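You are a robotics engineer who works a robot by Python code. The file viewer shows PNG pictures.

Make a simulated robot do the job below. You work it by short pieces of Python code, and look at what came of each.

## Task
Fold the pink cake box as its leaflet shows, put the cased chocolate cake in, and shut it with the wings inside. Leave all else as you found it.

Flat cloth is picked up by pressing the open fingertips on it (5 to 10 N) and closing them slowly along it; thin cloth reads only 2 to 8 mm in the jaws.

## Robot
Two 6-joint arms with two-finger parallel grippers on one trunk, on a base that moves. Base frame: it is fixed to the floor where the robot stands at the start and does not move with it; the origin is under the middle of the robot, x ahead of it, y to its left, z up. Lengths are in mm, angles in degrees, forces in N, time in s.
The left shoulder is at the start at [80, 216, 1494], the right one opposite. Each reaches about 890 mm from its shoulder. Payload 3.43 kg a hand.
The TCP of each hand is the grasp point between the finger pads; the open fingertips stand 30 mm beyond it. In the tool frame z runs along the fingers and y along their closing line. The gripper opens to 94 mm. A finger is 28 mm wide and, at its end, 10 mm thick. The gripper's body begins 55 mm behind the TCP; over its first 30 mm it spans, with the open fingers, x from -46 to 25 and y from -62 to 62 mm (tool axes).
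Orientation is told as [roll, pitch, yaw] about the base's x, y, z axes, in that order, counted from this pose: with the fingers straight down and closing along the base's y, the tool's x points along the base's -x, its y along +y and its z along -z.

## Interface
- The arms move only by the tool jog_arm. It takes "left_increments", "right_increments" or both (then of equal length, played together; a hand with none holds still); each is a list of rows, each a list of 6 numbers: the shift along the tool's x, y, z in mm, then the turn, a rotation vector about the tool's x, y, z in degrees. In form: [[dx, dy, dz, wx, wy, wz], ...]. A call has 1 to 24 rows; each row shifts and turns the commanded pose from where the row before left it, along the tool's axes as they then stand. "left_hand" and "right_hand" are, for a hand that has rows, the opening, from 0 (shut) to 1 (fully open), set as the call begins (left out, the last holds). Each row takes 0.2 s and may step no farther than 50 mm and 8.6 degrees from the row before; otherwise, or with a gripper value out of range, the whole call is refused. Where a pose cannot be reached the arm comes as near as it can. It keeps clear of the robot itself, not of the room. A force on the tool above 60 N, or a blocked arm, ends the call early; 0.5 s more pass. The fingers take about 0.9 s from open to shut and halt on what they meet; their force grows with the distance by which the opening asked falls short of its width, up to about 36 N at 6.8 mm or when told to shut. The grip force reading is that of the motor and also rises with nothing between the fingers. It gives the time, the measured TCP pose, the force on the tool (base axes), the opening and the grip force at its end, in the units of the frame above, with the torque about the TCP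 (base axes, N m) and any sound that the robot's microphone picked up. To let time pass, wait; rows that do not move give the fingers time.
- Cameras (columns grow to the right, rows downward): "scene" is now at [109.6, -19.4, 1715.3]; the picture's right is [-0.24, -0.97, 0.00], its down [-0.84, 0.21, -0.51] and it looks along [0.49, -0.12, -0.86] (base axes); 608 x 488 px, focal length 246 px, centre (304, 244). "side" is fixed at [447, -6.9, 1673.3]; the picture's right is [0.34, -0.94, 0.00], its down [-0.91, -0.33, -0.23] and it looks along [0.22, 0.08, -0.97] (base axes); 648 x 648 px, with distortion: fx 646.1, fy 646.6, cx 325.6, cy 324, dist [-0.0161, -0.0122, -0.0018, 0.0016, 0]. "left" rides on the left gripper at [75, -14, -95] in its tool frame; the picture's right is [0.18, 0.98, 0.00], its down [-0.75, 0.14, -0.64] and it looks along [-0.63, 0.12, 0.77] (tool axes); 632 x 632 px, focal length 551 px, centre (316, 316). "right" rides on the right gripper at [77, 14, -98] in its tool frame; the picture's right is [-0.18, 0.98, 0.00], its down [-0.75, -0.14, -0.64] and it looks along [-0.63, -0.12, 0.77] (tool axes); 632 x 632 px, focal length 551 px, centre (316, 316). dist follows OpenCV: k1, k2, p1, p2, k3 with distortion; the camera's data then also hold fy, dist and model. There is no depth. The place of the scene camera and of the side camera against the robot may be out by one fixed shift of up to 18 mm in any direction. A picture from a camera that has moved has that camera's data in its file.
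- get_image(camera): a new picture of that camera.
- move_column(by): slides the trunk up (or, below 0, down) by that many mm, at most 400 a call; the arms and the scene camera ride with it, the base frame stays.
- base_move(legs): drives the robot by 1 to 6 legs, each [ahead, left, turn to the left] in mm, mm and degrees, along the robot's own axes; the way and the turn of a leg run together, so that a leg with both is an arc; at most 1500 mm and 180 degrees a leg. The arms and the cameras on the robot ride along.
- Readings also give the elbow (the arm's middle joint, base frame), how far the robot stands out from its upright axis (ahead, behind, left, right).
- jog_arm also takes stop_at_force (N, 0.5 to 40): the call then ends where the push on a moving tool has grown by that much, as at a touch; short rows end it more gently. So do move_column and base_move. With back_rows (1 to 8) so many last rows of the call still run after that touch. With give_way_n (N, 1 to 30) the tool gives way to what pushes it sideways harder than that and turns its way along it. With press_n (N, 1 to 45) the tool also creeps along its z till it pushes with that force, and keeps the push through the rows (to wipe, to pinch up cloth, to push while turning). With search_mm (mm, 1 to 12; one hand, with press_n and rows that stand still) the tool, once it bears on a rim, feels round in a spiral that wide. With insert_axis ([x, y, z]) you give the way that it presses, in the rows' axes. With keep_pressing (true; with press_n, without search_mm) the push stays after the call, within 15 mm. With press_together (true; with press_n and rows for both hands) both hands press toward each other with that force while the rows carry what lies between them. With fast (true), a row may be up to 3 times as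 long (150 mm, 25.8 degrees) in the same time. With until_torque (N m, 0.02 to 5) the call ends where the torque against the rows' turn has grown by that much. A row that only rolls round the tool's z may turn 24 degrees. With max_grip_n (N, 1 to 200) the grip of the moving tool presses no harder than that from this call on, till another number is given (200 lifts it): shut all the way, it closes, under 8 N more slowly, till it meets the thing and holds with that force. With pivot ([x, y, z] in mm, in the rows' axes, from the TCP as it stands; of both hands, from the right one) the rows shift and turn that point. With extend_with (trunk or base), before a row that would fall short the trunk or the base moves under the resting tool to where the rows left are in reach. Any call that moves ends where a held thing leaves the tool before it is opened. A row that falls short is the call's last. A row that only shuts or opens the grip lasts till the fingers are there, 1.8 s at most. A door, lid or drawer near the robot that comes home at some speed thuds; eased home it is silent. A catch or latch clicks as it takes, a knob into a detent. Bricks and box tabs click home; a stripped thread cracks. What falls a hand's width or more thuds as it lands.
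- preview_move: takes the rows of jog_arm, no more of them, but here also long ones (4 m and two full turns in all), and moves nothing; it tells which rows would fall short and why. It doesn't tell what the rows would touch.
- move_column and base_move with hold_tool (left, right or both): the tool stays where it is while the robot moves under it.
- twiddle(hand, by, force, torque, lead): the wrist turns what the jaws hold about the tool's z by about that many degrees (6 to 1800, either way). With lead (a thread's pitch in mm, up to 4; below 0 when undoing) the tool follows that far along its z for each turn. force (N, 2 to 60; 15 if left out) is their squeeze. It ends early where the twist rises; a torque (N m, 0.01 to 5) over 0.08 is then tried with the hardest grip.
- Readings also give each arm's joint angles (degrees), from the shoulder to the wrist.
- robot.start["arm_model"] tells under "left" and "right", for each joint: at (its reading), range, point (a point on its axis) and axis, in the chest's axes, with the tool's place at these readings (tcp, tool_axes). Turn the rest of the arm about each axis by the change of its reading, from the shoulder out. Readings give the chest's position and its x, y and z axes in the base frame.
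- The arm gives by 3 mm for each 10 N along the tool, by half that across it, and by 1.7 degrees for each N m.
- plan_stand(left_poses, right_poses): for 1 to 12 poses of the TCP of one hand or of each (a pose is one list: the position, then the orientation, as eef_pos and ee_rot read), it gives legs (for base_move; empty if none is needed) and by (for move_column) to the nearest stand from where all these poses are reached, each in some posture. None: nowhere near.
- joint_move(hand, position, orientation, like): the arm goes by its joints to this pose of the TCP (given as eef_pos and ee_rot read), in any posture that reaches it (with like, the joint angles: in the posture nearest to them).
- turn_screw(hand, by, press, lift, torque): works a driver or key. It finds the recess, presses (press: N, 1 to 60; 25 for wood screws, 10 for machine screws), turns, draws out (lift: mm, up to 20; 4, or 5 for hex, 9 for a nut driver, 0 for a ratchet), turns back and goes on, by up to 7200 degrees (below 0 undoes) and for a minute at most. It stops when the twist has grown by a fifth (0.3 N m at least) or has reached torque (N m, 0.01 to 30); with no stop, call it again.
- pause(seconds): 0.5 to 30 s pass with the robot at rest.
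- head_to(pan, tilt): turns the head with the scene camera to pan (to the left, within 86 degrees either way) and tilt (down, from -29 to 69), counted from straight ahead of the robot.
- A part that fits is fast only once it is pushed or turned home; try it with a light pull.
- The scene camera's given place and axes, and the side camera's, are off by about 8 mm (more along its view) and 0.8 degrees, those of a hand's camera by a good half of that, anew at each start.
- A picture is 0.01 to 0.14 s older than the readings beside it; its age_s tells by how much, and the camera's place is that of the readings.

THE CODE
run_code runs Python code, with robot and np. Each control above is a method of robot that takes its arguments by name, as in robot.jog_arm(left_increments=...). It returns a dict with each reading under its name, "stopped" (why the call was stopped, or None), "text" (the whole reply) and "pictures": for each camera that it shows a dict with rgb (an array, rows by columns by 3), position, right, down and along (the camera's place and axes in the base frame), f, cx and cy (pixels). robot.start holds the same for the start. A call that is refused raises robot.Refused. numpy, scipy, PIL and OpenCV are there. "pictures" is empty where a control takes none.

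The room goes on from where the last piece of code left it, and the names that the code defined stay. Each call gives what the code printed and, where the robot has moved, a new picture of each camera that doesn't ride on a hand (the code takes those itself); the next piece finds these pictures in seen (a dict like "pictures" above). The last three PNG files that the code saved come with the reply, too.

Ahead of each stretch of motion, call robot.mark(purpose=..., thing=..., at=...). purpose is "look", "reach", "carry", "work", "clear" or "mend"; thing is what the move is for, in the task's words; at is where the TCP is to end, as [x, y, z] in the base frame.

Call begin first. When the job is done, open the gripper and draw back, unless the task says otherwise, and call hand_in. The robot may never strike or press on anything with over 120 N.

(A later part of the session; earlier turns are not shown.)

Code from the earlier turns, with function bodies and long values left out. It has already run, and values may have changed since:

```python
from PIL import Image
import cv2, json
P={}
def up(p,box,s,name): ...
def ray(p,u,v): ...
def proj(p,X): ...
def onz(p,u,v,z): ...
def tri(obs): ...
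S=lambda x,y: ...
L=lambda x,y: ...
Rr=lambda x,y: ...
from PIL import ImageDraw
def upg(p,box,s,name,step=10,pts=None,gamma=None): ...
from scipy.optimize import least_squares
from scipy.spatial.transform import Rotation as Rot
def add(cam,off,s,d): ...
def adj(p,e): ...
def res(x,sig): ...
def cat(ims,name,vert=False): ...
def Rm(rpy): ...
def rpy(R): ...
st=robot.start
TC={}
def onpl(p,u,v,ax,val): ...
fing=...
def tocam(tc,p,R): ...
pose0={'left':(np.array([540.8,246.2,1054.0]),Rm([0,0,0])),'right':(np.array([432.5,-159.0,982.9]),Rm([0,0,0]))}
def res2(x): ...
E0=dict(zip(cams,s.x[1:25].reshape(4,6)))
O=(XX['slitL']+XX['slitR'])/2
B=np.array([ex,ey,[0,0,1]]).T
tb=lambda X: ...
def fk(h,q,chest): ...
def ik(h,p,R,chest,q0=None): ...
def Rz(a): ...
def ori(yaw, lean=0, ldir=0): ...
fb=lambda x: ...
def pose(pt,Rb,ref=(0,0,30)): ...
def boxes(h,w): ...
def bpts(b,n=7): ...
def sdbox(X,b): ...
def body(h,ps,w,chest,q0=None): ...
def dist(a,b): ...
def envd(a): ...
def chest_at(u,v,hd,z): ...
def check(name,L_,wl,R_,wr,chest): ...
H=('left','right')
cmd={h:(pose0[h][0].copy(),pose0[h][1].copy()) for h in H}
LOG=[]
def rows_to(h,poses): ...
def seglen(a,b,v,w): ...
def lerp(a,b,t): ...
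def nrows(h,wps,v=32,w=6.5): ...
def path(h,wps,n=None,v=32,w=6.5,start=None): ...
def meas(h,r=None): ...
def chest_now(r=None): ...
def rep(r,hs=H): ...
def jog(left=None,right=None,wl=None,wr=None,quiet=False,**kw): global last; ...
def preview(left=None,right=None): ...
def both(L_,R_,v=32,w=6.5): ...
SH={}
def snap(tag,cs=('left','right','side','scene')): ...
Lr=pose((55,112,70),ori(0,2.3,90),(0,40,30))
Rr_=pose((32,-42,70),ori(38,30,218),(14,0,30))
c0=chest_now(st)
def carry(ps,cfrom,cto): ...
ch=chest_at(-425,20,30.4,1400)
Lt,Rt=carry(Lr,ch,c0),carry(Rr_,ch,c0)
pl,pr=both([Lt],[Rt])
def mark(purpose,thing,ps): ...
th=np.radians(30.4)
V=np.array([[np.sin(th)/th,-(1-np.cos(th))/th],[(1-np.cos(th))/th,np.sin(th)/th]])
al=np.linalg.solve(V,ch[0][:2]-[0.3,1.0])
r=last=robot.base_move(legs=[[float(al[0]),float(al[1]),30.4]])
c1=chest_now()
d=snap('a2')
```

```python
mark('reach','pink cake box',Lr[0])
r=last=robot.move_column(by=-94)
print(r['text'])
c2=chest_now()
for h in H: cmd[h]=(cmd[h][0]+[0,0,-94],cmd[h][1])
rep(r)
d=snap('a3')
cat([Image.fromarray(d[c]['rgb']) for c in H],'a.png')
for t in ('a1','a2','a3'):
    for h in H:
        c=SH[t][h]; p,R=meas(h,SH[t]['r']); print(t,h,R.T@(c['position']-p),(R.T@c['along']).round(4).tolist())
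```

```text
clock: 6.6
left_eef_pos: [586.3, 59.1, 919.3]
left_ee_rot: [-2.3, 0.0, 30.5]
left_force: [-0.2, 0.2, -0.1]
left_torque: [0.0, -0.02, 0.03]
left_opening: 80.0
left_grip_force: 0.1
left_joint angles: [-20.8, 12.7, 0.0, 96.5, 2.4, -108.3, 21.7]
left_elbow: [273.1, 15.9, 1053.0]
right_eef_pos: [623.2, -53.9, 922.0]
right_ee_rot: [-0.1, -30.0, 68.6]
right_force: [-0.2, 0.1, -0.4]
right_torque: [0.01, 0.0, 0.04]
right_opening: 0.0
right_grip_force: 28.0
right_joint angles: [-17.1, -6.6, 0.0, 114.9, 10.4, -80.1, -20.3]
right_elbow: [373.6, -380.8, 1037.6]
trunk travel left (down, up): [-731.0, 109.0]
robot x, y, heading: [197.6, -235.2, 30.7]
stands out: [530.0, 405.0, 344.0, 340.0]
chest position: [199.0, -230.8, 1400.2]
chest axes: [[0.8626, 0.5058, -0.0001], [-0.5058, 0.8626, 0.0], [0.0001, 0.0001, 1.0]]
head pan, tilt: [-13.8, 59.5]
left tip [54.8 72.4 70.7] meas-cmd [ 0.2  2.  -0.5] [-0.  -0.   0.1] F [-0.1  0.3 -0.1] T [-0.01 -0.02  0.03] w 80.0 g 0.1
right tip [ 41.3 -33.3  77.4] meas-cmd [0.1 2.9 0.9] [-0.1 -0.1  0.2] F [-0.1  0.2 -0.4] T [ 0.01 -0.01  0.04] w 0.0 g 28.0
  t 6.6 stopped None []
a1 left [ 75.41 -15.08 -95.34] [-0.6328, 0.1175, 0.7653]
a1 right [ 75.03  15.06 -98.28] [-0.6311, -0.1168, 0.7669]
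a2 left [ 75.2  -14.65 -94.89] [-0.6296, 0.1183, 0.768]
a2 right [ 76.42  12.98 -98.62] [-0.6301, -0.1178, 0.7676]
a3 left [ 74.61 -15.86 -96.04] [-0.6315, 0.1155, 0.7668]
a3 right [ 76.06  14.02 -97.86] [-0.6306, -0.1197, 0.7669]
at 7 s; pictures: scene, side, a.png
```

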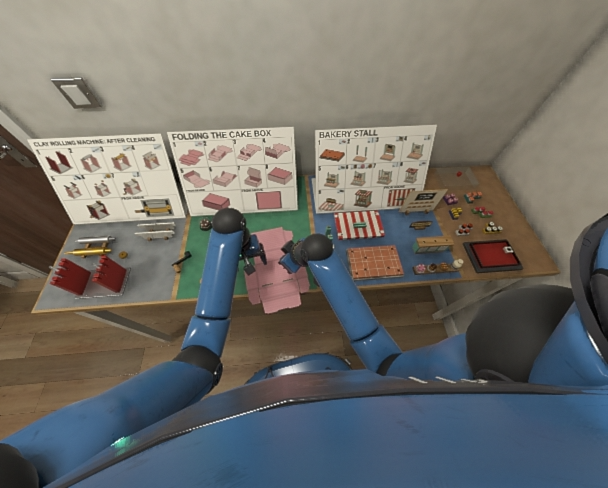

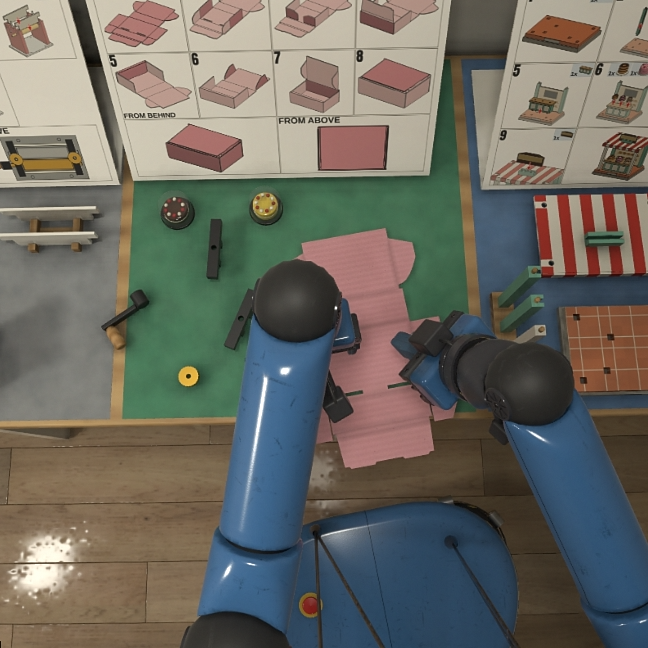

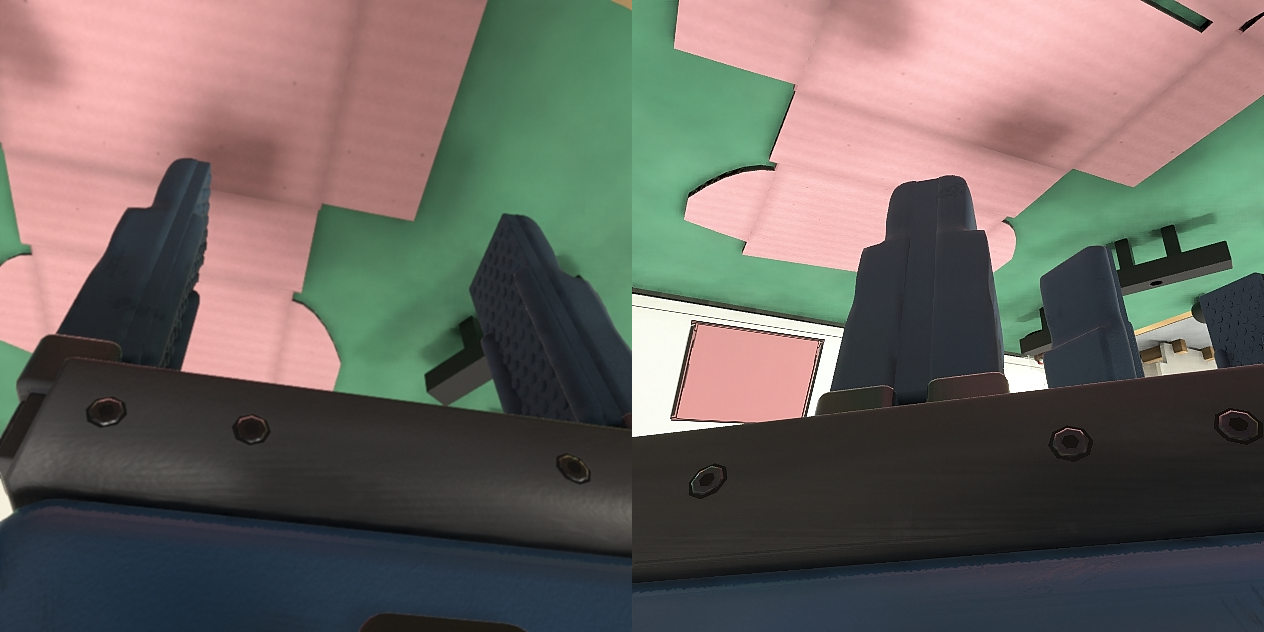

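```python
from scipy.ndimage import map_coordinates, binary_dilation, binary_opening
for h in H:
    cmd[h]=(cmd[h][0]+B@[0.1,2.2,-0.4],Rz(0.1)@cmd[h][1])
    SH['a3']['cmd'][h]=cmd[h]; SH['a2']['cmd'][h]=(cmd[h][0]+[0,0,93.6],cmd[h][1])
SH['a0']=dict(P,cmd=dict(pose0),r=st)
sp0=dict(tab=-91,t2=19.2,t1=51,ie=-88,iv=58.6,ft=-43.7,tv=61.8,fv=65.5,ee=-51,ei=67.7,ec=92.6,ecu=-31,eo=102.7,so=104.4,sr=86,bv=65,bt=133.5,lv=60.2,wf=208,w1=195.7,w2=175,wo=92.3,le=223.6,s1=1.5,s2=6.4,sv1=16.7,sv2=53.6)
def edges(s):
    g=type('o',(),s)
    E=[((g.ie,0),(g.ie,g.t2-2)),((g.tab,g.t2),(g.tab,g.t1)),((g.ie,g.iv),(g.ft-8,g.tv)),((g.ft,g.fv),(-4,g.fv)),((0,g.ei),(g.ee,g.ei)),((g.ee,g.ei),(g.ee,g.ec)),((g.ee,g.ec),(g.ecu,g.eo)),((g.ecu,g.eo),(0,g.eo)),
       ((0,g.so),(g.sr,g.so)),((g.sr,g.so),(g.sr,g.bv)),((g.sr+2,g.bv),(g.bt,g.bv)),((g.w2,g.wo),(g.w1,g.wo)),((g.w1,g.wo),(g.wf,g.lv)),((g.wf,g.lv),(g.le,g.lv)),((g.le,g.lv),(g.le,0)),
       ((g.s2,g.sv2),(g.s1,g.sv2)),((g.s1,g.sv2),(g.s1,g.sv1)),((g.s1,g.sv1),(g.s2,g.sv1)),((g.s2,g.sv1),(g.s2,g.sv2)),((g.bt,g.bv),(g.bt,g.lv)),((g.ft,g.tv),(g.ft,g.fv))]
    E=np.array(E,float); M=E[:,::-1]*[1,-1]
    return np.concatenate([E,M])
Ee=edges(sp0); samp=[]
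for i,(a,b) in enumerate(Ee):
    Ln=np.linalg.norm(b-a)
    for t in (np.linspace(2.5/Ln,1-2.5/Ln,max(2,int(Ln/5))) if Ln>8 else [0.5]): samp.append((i,t))
si=np.array([s_[0] for s_ in samp]); stt=np.array([s_[1] for s_ in samp])[:,None]
shots=[(t,h) for t in('a0','a1','a2','a3') for h in H]+[('a1','side')]
kn=list(sp0)
def unpack(x):
    return x[:4],x[4:22].reshape(3,6),x[22:25],dict(zip(kn,x[25:25+len(kn)])),x[25+len(kn):].reshape(-1,6)
def camof(x,j):
    bp,E,fg,s_,N=unpack(x); t,h=shots[j]
    if h=='side': return adj(P['side'],E[2])
    p,R=SH[t]['cmd'][h]
    return tocam(adj(TC[h],E[H.index(h)]),p+N[j,:3],Rot.from_rotvec(np.radians(N[j,3:])).as_matrix()@R)
def wpts(x,dt=0):
    bp,E,fg,s_,N=unpack(x); Ed=edges(s_); q=Ed[si,0]*(1-stt-dt)+Ed[si,1]*(stt+dt)
    return np.c_[q,np.zeros(len(q))]@Rz(bp[3]).T+bp[:3]
def detect(x,rad):
    out=[]
    for j,(t,h) in enumerate(shots):
        c=camof(x,j); im=SH[t][h]['rgb'].astype(float)
        occ=binary_dilation(binary_opening((im[...,0]<110)&(im[...,2]>im[...,1]-8),iterations=5),iterations=9) if h!='side' else np.zeros(im.shape[:2],bool)
        a=proj(c,wpts(x)); b=proj(c,wpts(x,0.01)); tg=b-a; tg/=np.linalg.norm(tg,axis=1)[:,None]; nn=np.c_[tg[:,1],-tg[:,0]]
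        ss=np.arange(-rad-2,rad+2.01,0.25); I=[];U=[]
        for i in range(len(a)):
            if not(rad+3<a[i,0]<im.shape[1]-rad-3 and rad+3<a[i,1]<im.shape[0]-rad-3) or occ[int(a[i,1]),int(a[i,0])]: continue
            q=a[i]+ss[:,None]*nn[i]-0.5; pr_=np.array([map_coordinates(im[...,k],[q[:,1],q[:,0]],order=1) for k in range(3)])
            g=pr_[0,:-4]-pr_[0,4:]; k=6+np.argmax(g[6:-6])
            if g[k]<18 or not(pr_[0,k-5]>140 and pr_[0,k-5]>pr_[1,k-5]+12 and abs(pr_[1,k-5]-pr_[2,k-5])<16): continue
            wv=np.maximum(g[k-4:k+5]-g[k]*0.4,0); I.append(i); U.append(a[i]+nn[i]*(wv@ss[k-2:k+7])/wv.sum())
        out.append((np.array(I,int),np.array(U).reshape(-1,2),nn[I]))
    return out
def res3(x,D):
    bp,E,fg,s_,N=unpack(x); W=wpts(x); r=[]
    for j,(I,U,nn) in enumerate(D): 
        e=((proj(camof(x,j),W[I])-U)*nn).sum(1)/0.6; r.append(np.sign(e)*np.sqrt(2*(np.sqrt(1+e*e)-1)))
    for i,h in enumerate(H):
        tc=adj(TC[h],E[i])
        for (sx,sy),u,v in fing[h]: r.append((proj(tc,[sx*fg[0],sy*fg[1],fg[2]])[0]-[u,v])/0.8)
    r+=[(fg-[14,47.1,30])/[.5,.2,.4],(E/np.array([[6,6,6,.5,.5,.5]]*2+[[10,10,14,.8,.8,.8]])).ravel(),(N/[.7,.7,.7,.12,.12,.12]).ravel(),np.array([s_[k]-sp0[k] for k in kn])/3]
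    return np.concatenate(r)
x=np.r_[O,30.4,E0['left'],E0['right'],E0['side'],13.5,47.1,30,list(sp0.values()),np.zeros(48)]
for rad in (12,5,2):
    D=detect(x,rad); s=least_squares(res3,x,args=(D,),max_nfev=25); x=s.x
    print(rad,[len(d_[0]) for d_ in D],s.cost)
bp,E,fg,sp,N=unpack(x); print(bp,np.sqrt(np.diag(np.linalg.inv(s.jac.T@s.jac)))[:4]); print(E,fg); print({k:round(v,1) for k,v in sp.items()}); print(N)
print([round(float(np.median(np.abs(((proj(camof(x,j),wpts(x)[I])-U)*nn).sum(1)))),2) for j,(I,U,nn) in enumerate(D)])
cat([upg(SH['a3'][h],(0,0,632,400),1.2,'a.png',step=0,pts=proj(camof(x,6+i),wpts(x))) for i,h in enumerate(H)],'a.png')
cat([upg(SH['a3']['right'],(40,70,190,230),5,'b.png'),upg(SH['a3']['right'],(500,0,632,60),5,'b.png')],'b.png')
```

```text
12 [26, 61, 146, 143, 75, 67, 37, 79, 220] 214.7910842296334
5 [27, 61, 153, 155, 82, 73, 45, 88, 216] 69.0083291987788
2 [27, 61, 153, 158, 84, 73, 47, 89, 214] 54.05482164128791
[573.78 -31.59 821.59  30.63] [0.89 0.58 0.66 0.09]
[[  3.73  -8.96 -11.59   0.77   0.13   0.08]
 [ -2.1    3.24  -3.08   0.4    0.37  -0.31]
 [  5.29   1.43  -6.3   -0.08   0.26  -0.04]] [13.49 47.27 30.  ]
{'tab': np.float64(-90.1), 't2': np.float64(19.2), 't1': np.float64(51.0), 'ie': np.float64(-87.1), 'iv': np.float64(58.4), 'ft': np.float64(-43.3), 'tv': np.float64(61.2), 'fv': np.float64(65.5), 'ee': np.float64(-50.6), 'ei': np.float64(67.2), 'ec': np.float64(92.2), 'ecu': np.float64(-30.5), 'eo': np.float64(102.1), 'so': np.float64(104.0), 'sr': np.float64(85.7), 'bv': np.float64(64.0), 'bt': np.float64(132.9), 'lv': np.float64(59.5), 'wf': np.float64(207.1), 'w1': np.float64(194.7), 'w2': np.float64(175.0), 'wo': np.float64(91.5), 'le': np.float64(222.4), 's1': np.float64(2.1), 's2': np.float64(6.7), 'sv1': np.float64(16.6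), 'sv2': np.float64(53.3)}
[[-0.64  0.26 -0.27  0.05  0.06 -0.09]
 [ 0.42  0.77  0.41  0.07 -0.03  0.06]
 [-0.78  0.54 -0.74  0.09  0.04  0.09]
 [-0.4  -0.12 -0.32  0.05  0.06 -0.16]
 [ 0.54 -0.71 -0.43 -0.03 -0.05 -0.05]
 [ 0.67 -0.74  0.19 -0.07 -0.09 -0.01]
 [-0.23 -0.1   0.27 -0.06 -0.05  0.01]
 [ 0.39  0.08  0.92 -0.02 -0.07  0.11]]
[0.09, 0.11, 0.11, 0.14, 0.09, 0.12, 0.09, 0.14, 0.09]
at 7 s; pictures: a.png, b.png
```

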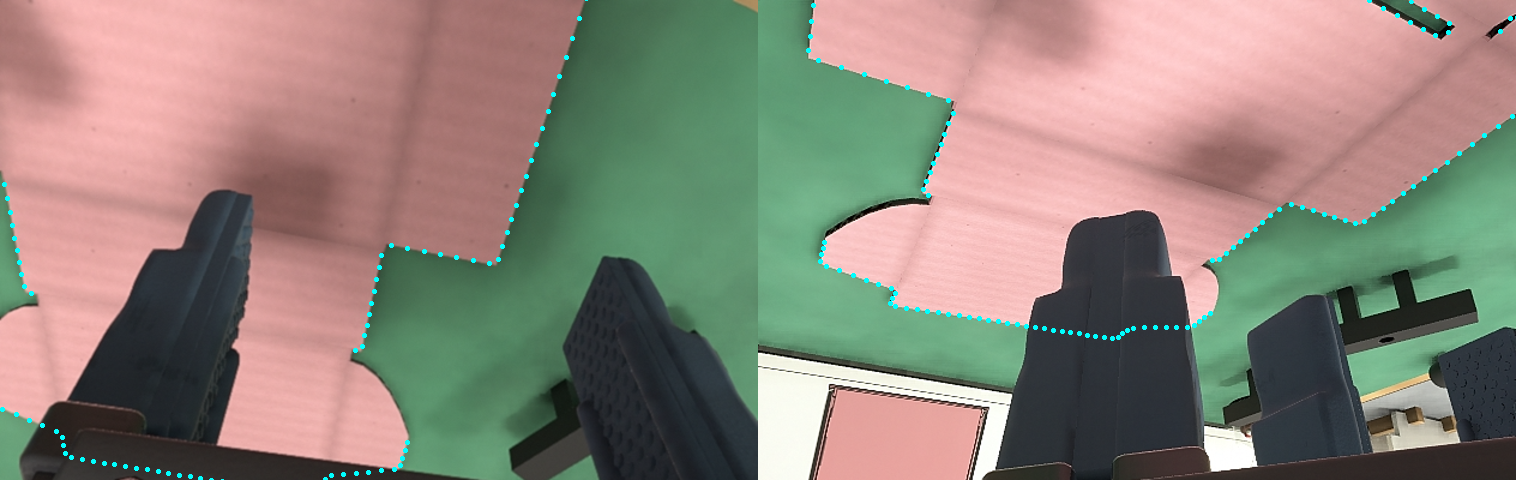

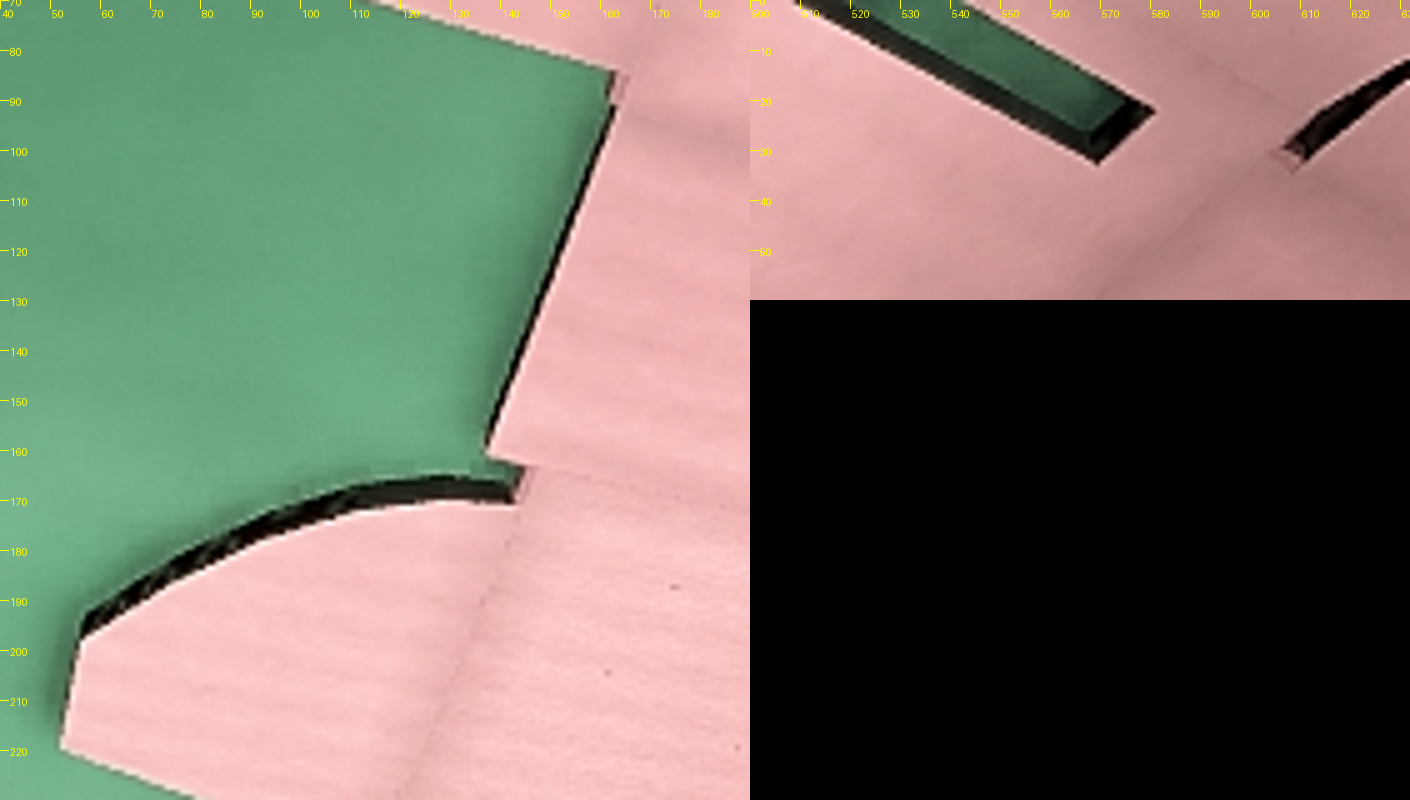

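```python
xcal=x.copy(); O=bp[:3].copy(); B=Rz(bp[3]); HC={h:adj(TC[h],E[i]) for i,h in enumerate(H)}; side=adj(P['side'],E[2]); O0=O.copy(); B0=B.copy()
c=camof(x,7)
for top,bot in [((130,170.5),(130,164.8)),((569.5,33),(568,26.3))]:
    X=onz(c,*top,O[2]); print(tb(X),[(t,proj(c,X-[0,0,t])[0].round(1)) for t in (2,2.5,3,3.5)],bot)
for uv in [(137,190),(125,215),(175,169),(595,12),(620,40),(590,47),(163,91),(163,84)]: print(uv,tb(onz(c,*uv,O[2])))
def rect(cam,rgb,u0,u1,v0,v1,s=5,z=0):
    vv,uu=np.meshgrid(np.arange(v1,v0,-1/s),np.arange(u1,u0,-1/s)); W=np.c_[uu.ravel(),vv.ravel(),np.full(uu.size,z)]@B.T+O
    q=proj(cam,W).reshape(uu.shape+(2,)).astype(np.float32)-0.5
    return cv2.remap(rgb,q[...,0],q[...,1],cv2.INTER_CUBIC)
a=rect(camof(x,2),SH['a1']['left']['rgb'],-95,20,-110,110); b=rect(camof(x,1),P['right']['rgb'],-95,20,-110,110)
def stretch(a):
    g=a[...,1].astype(float); m=np.median(g[a[...,0]>190]); return Image.fromarray(np.clip((g-m)*5+150,0,255).astype(np.uint8)).convert('RGB')
cat([stretch(a),stretch(b)],'a.png',True)
upg(SH['a2']['right'],(0,170,260,440),4,'b.png',step=0).rotate(180).save('b.png')
```

```text
[140.37 -65.33   0.  ] [(2, array([130.1, 166.7])), (2.5, array([130.2, 165.7])), (3, array([130.2, 164.8])), (3.5, array([130.3, 163.8]))] (130, 164.8)
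[ 6.81 53.52  0.  ] [(2, array([568.1,  28.6])), (2.5, array([567.7,  27.5])), (3, array([567.4,  26.4])), (3.5, array([567. ,  25.3]))] (568, 26.3)
(137, 190) [154.02 -59.43   0.  ]
(125, 215) [177.64 -60.15   0.  ]
(175, 169) [132.02 -47.94   0.  ]
(595, 12) [-2.6  54.13  0.  ]
(620, 40) [ 1.01 73.16  0.  ]
(590, 47) [ 7.7  65.83  0.  ]
(163, 91) [ 88.58 -64.33   0.  ]
(163, 84) [ 85.27 -65.18   0.  ]
at 7 s; pictures: a.png, b.png
```

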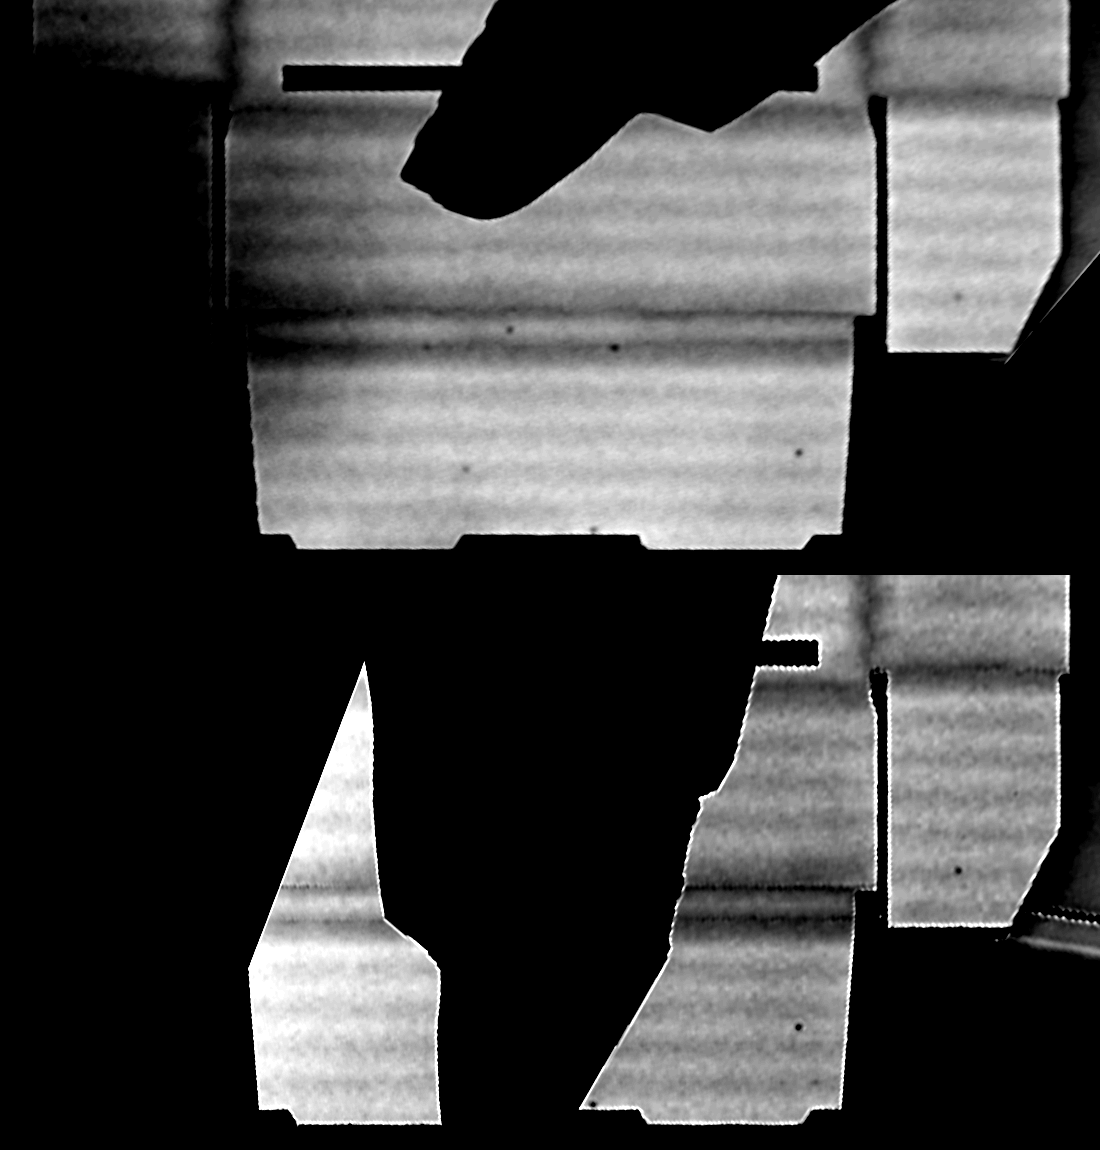

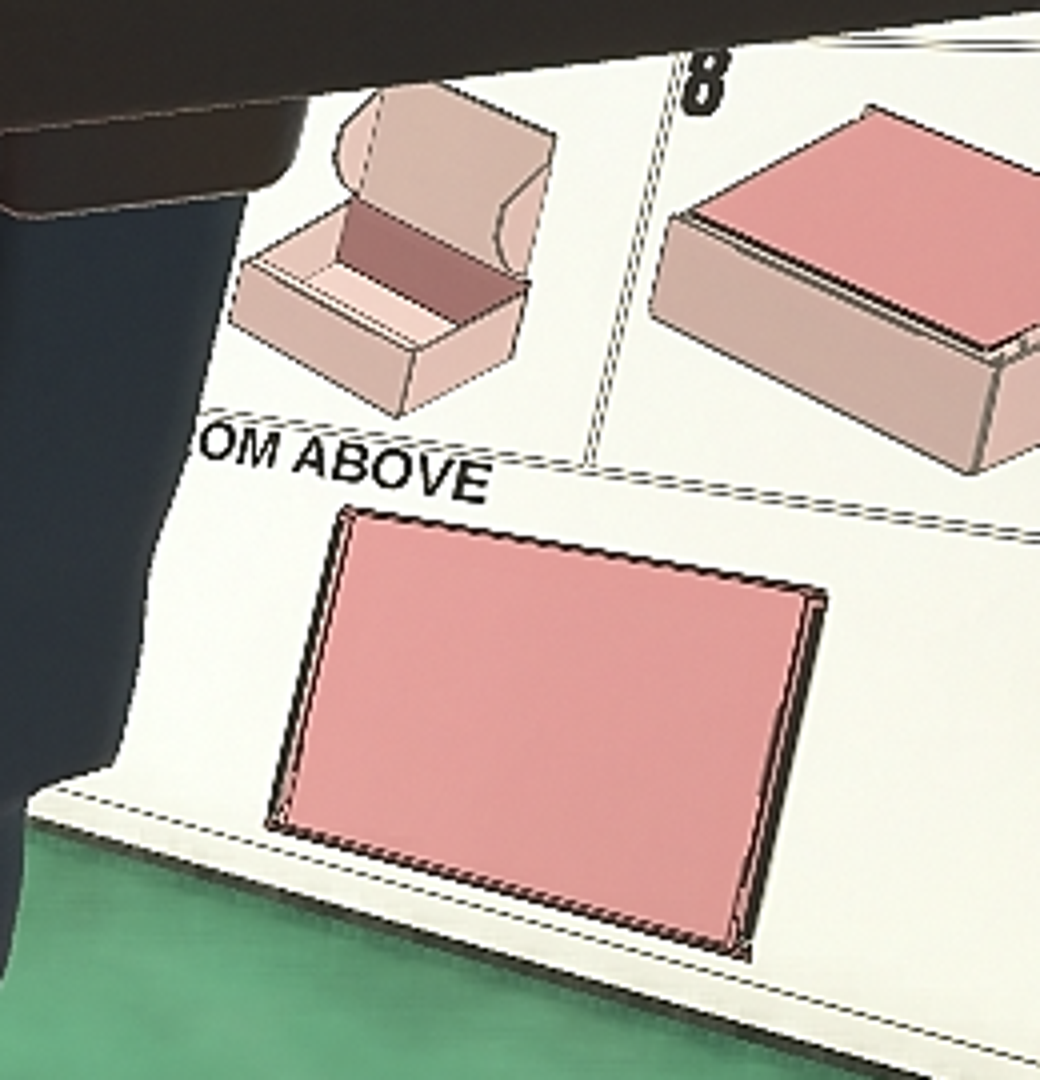

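```python
oL=ori(0,2.5,90); refL=(0,40,30); oRh=ori(38,30,218)
Lp=lambda v,z,o=None:pose((58,v,z),oL if o is None else o,refL)
Rh=lambda z:pose((33,-42,z),oRh,(14,0,30))
pl,pr=both([Lp(107,5)],[Rh(5)],v=24)
pl+=[Lp(107,z) for z in (0,-2,-3.3,-3.3,-3.3,-3.3)]; pr+=[Rh(z) for z in (0,-2.5,-4,-4,-4,-4)]
mark('reach','left side wall of the pink cake box',pl[-1])
r=jog(pl,pr)
d=snap('b1',H)
cat([Image.fromarray(d[c]['rgb']) for c in H],'a.png')
```

```text
left tip [57.1 66.5  0.1] meas-cmd [-1.  -0.8  1.7] [ 0.5 -0.2 -0.1] F [0.2 0.2 6.3] T [ 0.26  0.04 -0.01] w 80.0 g 0.1
right tip [ 41.5 -35.1   8.6] meas-cmd [-1.3 -0.5  5.5] [ 0.  -0.3 -0.2] F [-1.2 -1.   8.6] T [-0.02  0.05 -0.01] w 0.0 g 27.9
  t 8.8 stopped None ['left_mean force: [0.08, 0.4, 4.43]', 'right_mean force: [-0.85, -1.43, 8.88]', "left joints allow a turn about the tool's z of: [190.0, -150.0]", "right joints allow a turn about the tool's z of: [190.0, -150.0]"]
at 9 s; pictures: scene, side, a.png
```

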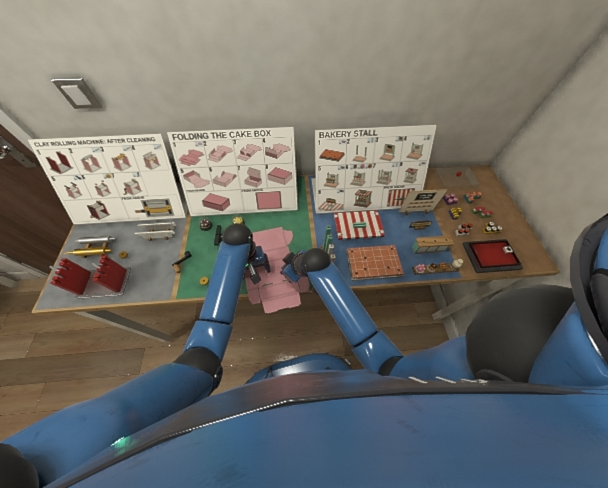

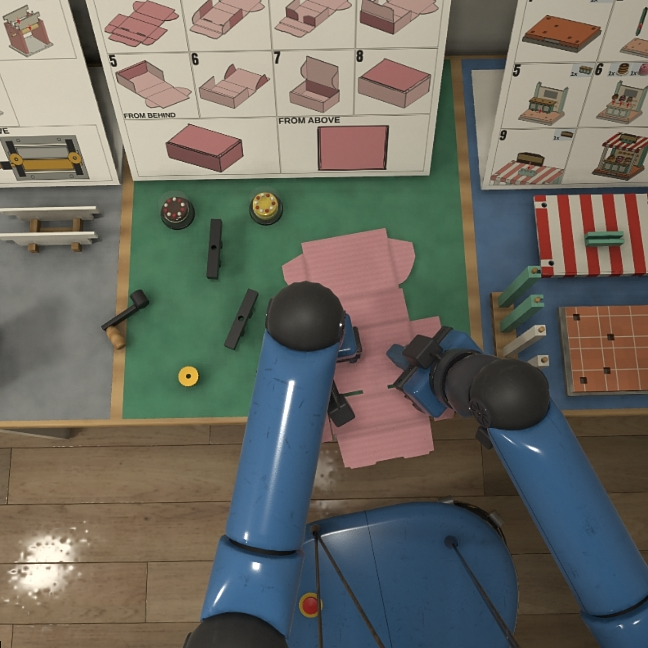

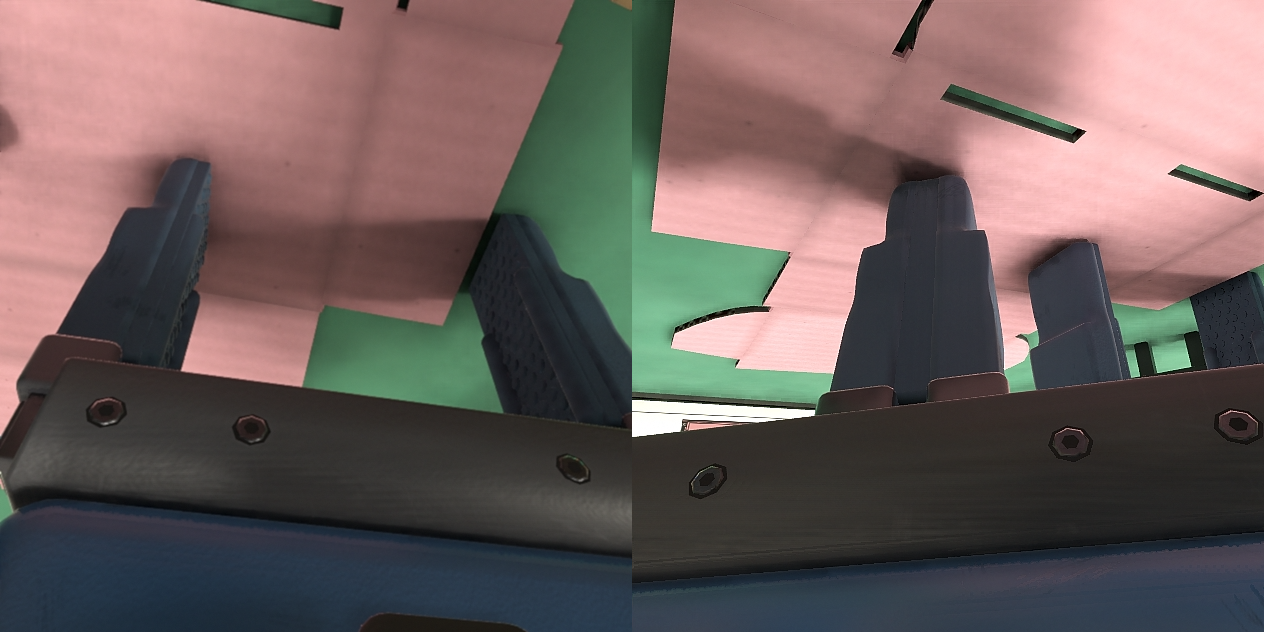

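```python
def mir(pl_): return [(u,-v) for u,v in pl_][::-1]
wing=[(140,59.5),(140.4,65.3),(142.5,72),(148,78.5),(160,85.5),(175,91.5),(194.7,91.5),(207.1,59.5)]
ear=[(1.2,67.2),(1.2,102.1),(-30.5,102.1),(-50.6,92.2),(-50.6,67.2)]
wall=[(1.2,64),(85.7,64),(85.7,104),(1.2,104)]
slot=[(2.1,16.6),(6.7,16.6),(6.7,53.3),(2.1,53.3)]
# name: parent, hinge point, axis (positive folds up/in), outline
PAN={'floor':(None,None,None,[(-2,-64),(88,-64),(88,64),(-2,64)]),'slL':(None,None,None,slot),'slR':(None,None,None,mir(slot)),
 'sL':('floor',(0,64),(1,0),wall),'sR':('floor',(0,-64),(-1,0),mir(wall)),
 'eL':('sL',(1.2,0),(0,1),ear),'eR':('sR',(1.2,0),(0,1),mir(ear)),
 'front':('floor',(-2,0),(0,1),[(-2,64),(-9,65.5),(-42.7,65.5),(-42.7,-65.5),(-9,-65.5),(-2,-64)]),
 'top':('front',(-42.7,0),(0,1),[(-42.7,61.2),(-49,61.2),(-49,-61.2),(-42.7,-61.2)]),
 'inner':('top',(-49,0),(0,1),[(-49,61.2),(-87.1,58.4),(-87.1,52.5),(-90.1,50.7),(-90.1,19.4),(-87.1,17.6),(-87.1,-17.6),(-90.1,-19.4),(-90.1,-50.7),(-87.1,-52.5),(-87.1,-58.4),(-49,-61.2)]),
 'back':('floor',(88,0),(0,-1),[(88,64),(88,-64),(132.9,-64),(132.9,64)]),
 'lid':('back',(132.3,0),(0,-1),[(132.3,59.5),(132.3,-59.5),(222.4,-59.5),(222.4,59.5)]),
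 'wL':('lid',(0,59.5),(1,0),wing),'wR':('lid',(0,-59.5),(-1,0),mir(wing))}
ANG={}
def fold(name,X,A=None):
    A=ANG if A is None else A; X=np.atleast_2d(np.array(X,float))
    while PAN[name][0]:
        par,pt,ax,_=PAN[name]; pt=np.array([*pt,-1.5])
        X=Rot.from_rotvec(np.radians(A.get(name,0))*np.array([*ax,0.])).apply(X-pt)+pt; name=par
    return X
def overlay(cam,rgb,box=(0,0,632,440),s=1.5,A=None,only=None):
    im=upg(rgb,box,s,'tmp_.jpg',step=50 if s<2.5 else 20); dr=ImageDraw.Draw(im)
    for k,v in PAN.items():
        if only is not None and k not in only: continue
        for z,col in((0,(0,255,255)),(-3,(255,255,0))):
            W=fold(k,[(a,b,z) for a,b in v[3]],A)@B.T+O
            if ((W-cam['position'])@cam['along']).min()<10: continue
            q=(proj(cam,W)-box[:2])*s; dr.line([tuple(a) for a in q]+[tuple(q[0])],fill=col)
    return im
def hpose(d,h):
    # mean of the TCP reading and of the picture's own camera reading
    p,R=meas(h,d['r']); c=d[h]
    Rc=np.array([c['right'],c['down'],c['along']]).T@np.array([TC[h][k] for k in('right','down','along')])
    Ra=lerp((p,R),(p,Rot.from_matrix(Rc).as_matrix()),0.4)[1]
    return 0.65*p+0.35*(c['position']-Ra@TC[h]['position']),Ra
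def hcam(d,h): return tocam(HC[h],*hpose(d,h))
d=SH['b1']
cat([overlay(hcam(d,h),d[h]['rgb'],s=1.2) for h in H],'a.png')
c=hcam(d,'left'); p,R=hpose(d,'left'); print(tb(p+R@[14,40,30]),tb(p+R@[-14,40,30]),tb(onz(c,443.5,325.5,O[2])),tb(onz(c,561,44,O[2])))
upg(d['left'],(420,180,560,340),6,'b.png',pts=proj(c,[p+R@[13.5,40.2,30],p+R@[-13.5,40.2,30]]))
print(tb(hpose(d,'right')[0]+hpose(d,'right')[1]@[14,0,30]))
```

```text
[ 43.2  106.3   -1.35] [ 71.2  106.25  -1.27] [ 85.32 103.3    0.  ] [  0.31 102.06   0.  ]
[ 32.33 -42.43   1.52]
at 9 s; pictures: a.png, b.png
```

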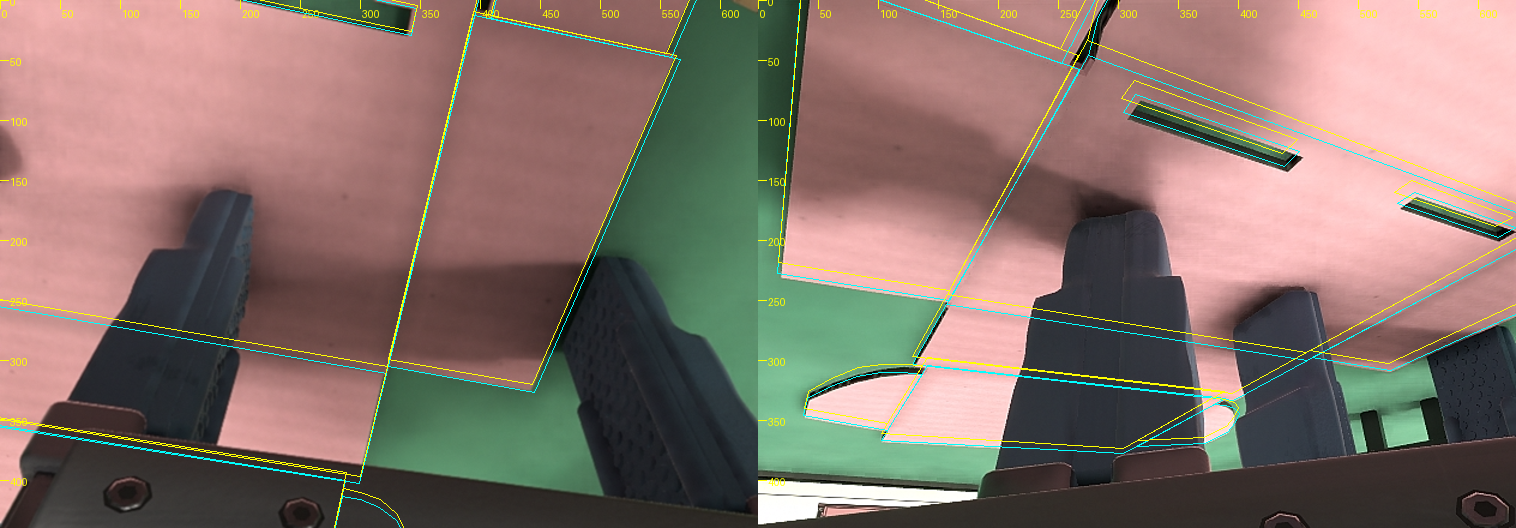

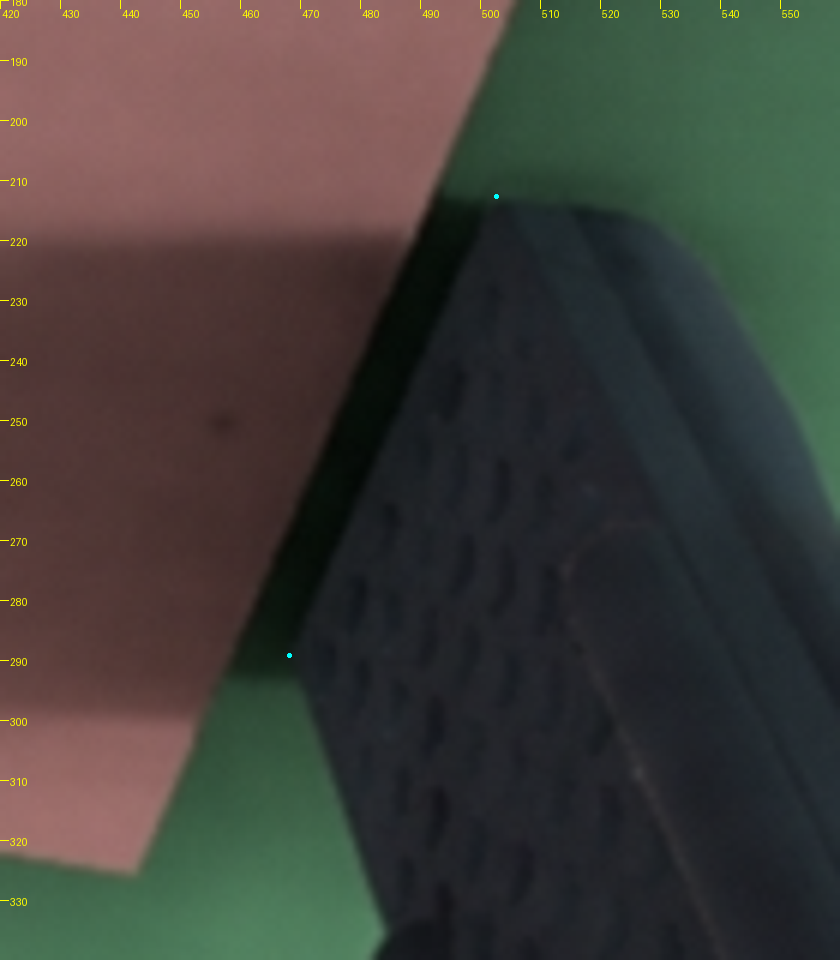

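```python
O[2]+=1.2
def sh(h,d_,base=None):
    b=base or cmd[h]; return (b[0]+B@np.array(d_,float),b[1])
pl=[sh('left',(0,0,1.5)),sh('left',(0,-2,1.5)),sh('left',(0,-3.1,1.5))]; pr=[sh('right',(0,0,-1.7)),sh('right',(0,0,-3.4))]
mark('reach','left side wall of the pink cake box',pl[-1])
r=jog(pl+[pl[-1]]*3,pr)
d=snap('b2',('left',))
upg(d['left'],(420,180,560,340),5,'b.png',gamma=0.6)
```

```text
left tip [56.1 64.9 -1. ] meas-cmd [-1.9  0.8  0.3] [ 0.4 -0.1 -0.2] F [0.8 1.9 1.7] T [ 0.2   0.01 -0.09] w 80.3 g 1.4
right tip [ 41.4 -35.1   7.2] meas-cmd [-1.4 -0.6  8.7] [ 0.  -0.5 -0.3] F [-1.5 -1.2 15.3] T [-0.07  0.03  0.  ] w 0.0 g 28.4
  t 10.2 stopped None ['left_mean force: [-0.53, 2.44, 2.18]', 'right_mean force: [-1.23, -3.09, 15.07]', "left joints allow a turn about the tool's z of: [190.0, -150.0]", "right joints allow a turn about the tool's z of: [190.0, -150.0]"]
at 10 s; pictures: scene, side, b.png
```

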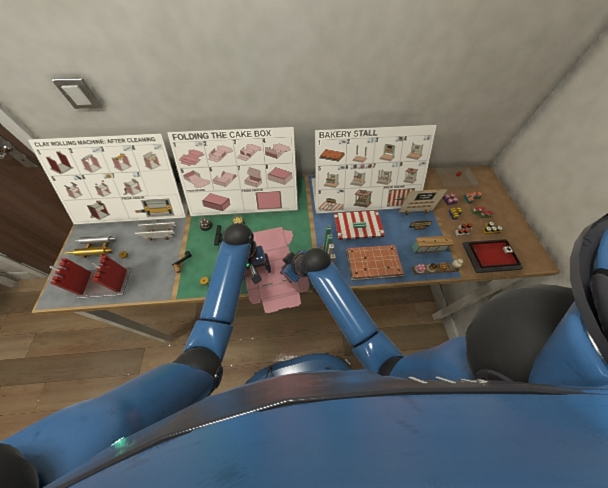

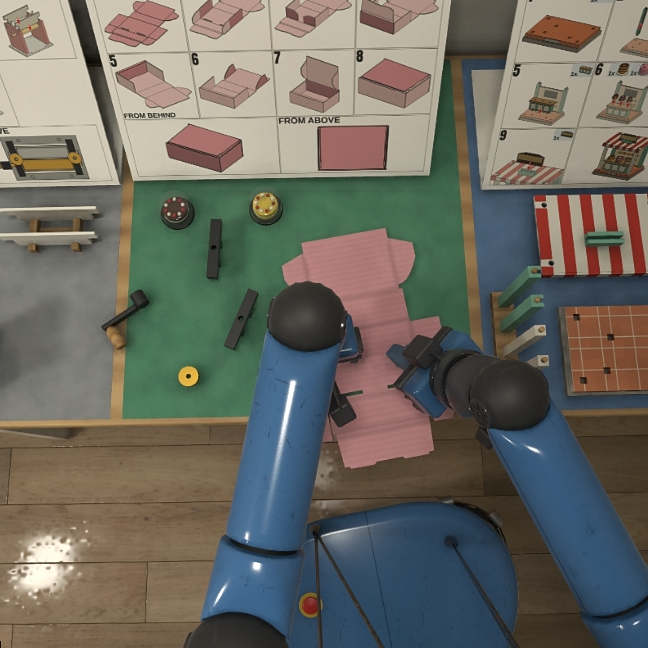

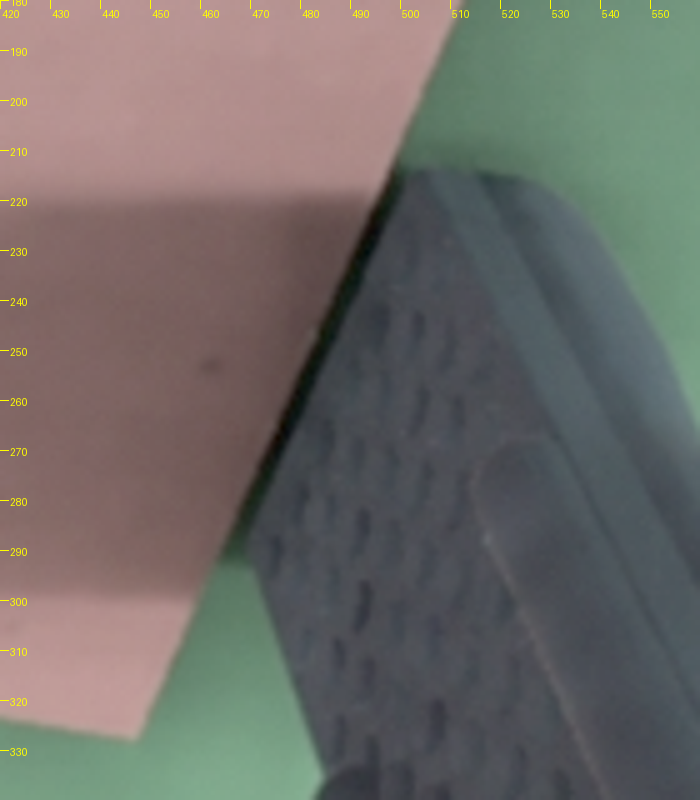

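```python
def arc2(L_,th,n=-1.0):
    t=np.radians(th); return np.array([L_*np.cos(t)-n*np.sin(t),L_*np.sin(t)+n*np.cos(t)])
pl=[sh('left',(0,-1.2,0.7)),sh('left',(0,-2.4,0.8))]; baseL=pl[-1]
for th in (0.5,3,7,13,20,27,32):
    a=arc2(40,th)-arc2(40,0); pl.append(sh('left',(0,a[0],a[1]),baseL))
mark('work','left side wall of the pink cake box',pl[-1])
r=jog(pl+[pl[-1]]*2)
def look(tag,cs=H,box=(0,0,632,440),s=1.2,ov=False,gamma=0.8):
    d=snap(tag)
    cat([overlay(hcam(d,h),d[h]['rgb'],box,s) if ov else upg(d[h],box,s,'tmp_.jpg',step=50,gamma=gamma) for h in cs],'a.png'); return d
d=look('b3')
```

```text
left tip [57.1 56.2 19.6] meas-cmd [-0.9  0.2 -1.3] [-0.  -0.  -0.1] F [ 0.1  0.6 -0.2] T [-0.01 -0.    0.01] w 79.9 g 0.2
right tip [ 41.5 -35.1   7.2] meas-cmd [-1.3 -0.5  8.7] [ 0.  -0.5 -0.3] F [-3.  -1.1 15.8] T [-0.02  0.05 -0.01] w 0.0 g 27.8
  t 13.0 stopped None ['left_mean force: [-0.06, 0.02, -0.02]', 'right_mean force: [-1.52, -2.49, 15.19]', "left joints allow a turn about the tool's z of: [190.0, -150.0]"]
at 13 s; pictures: scene, side, a.png
```

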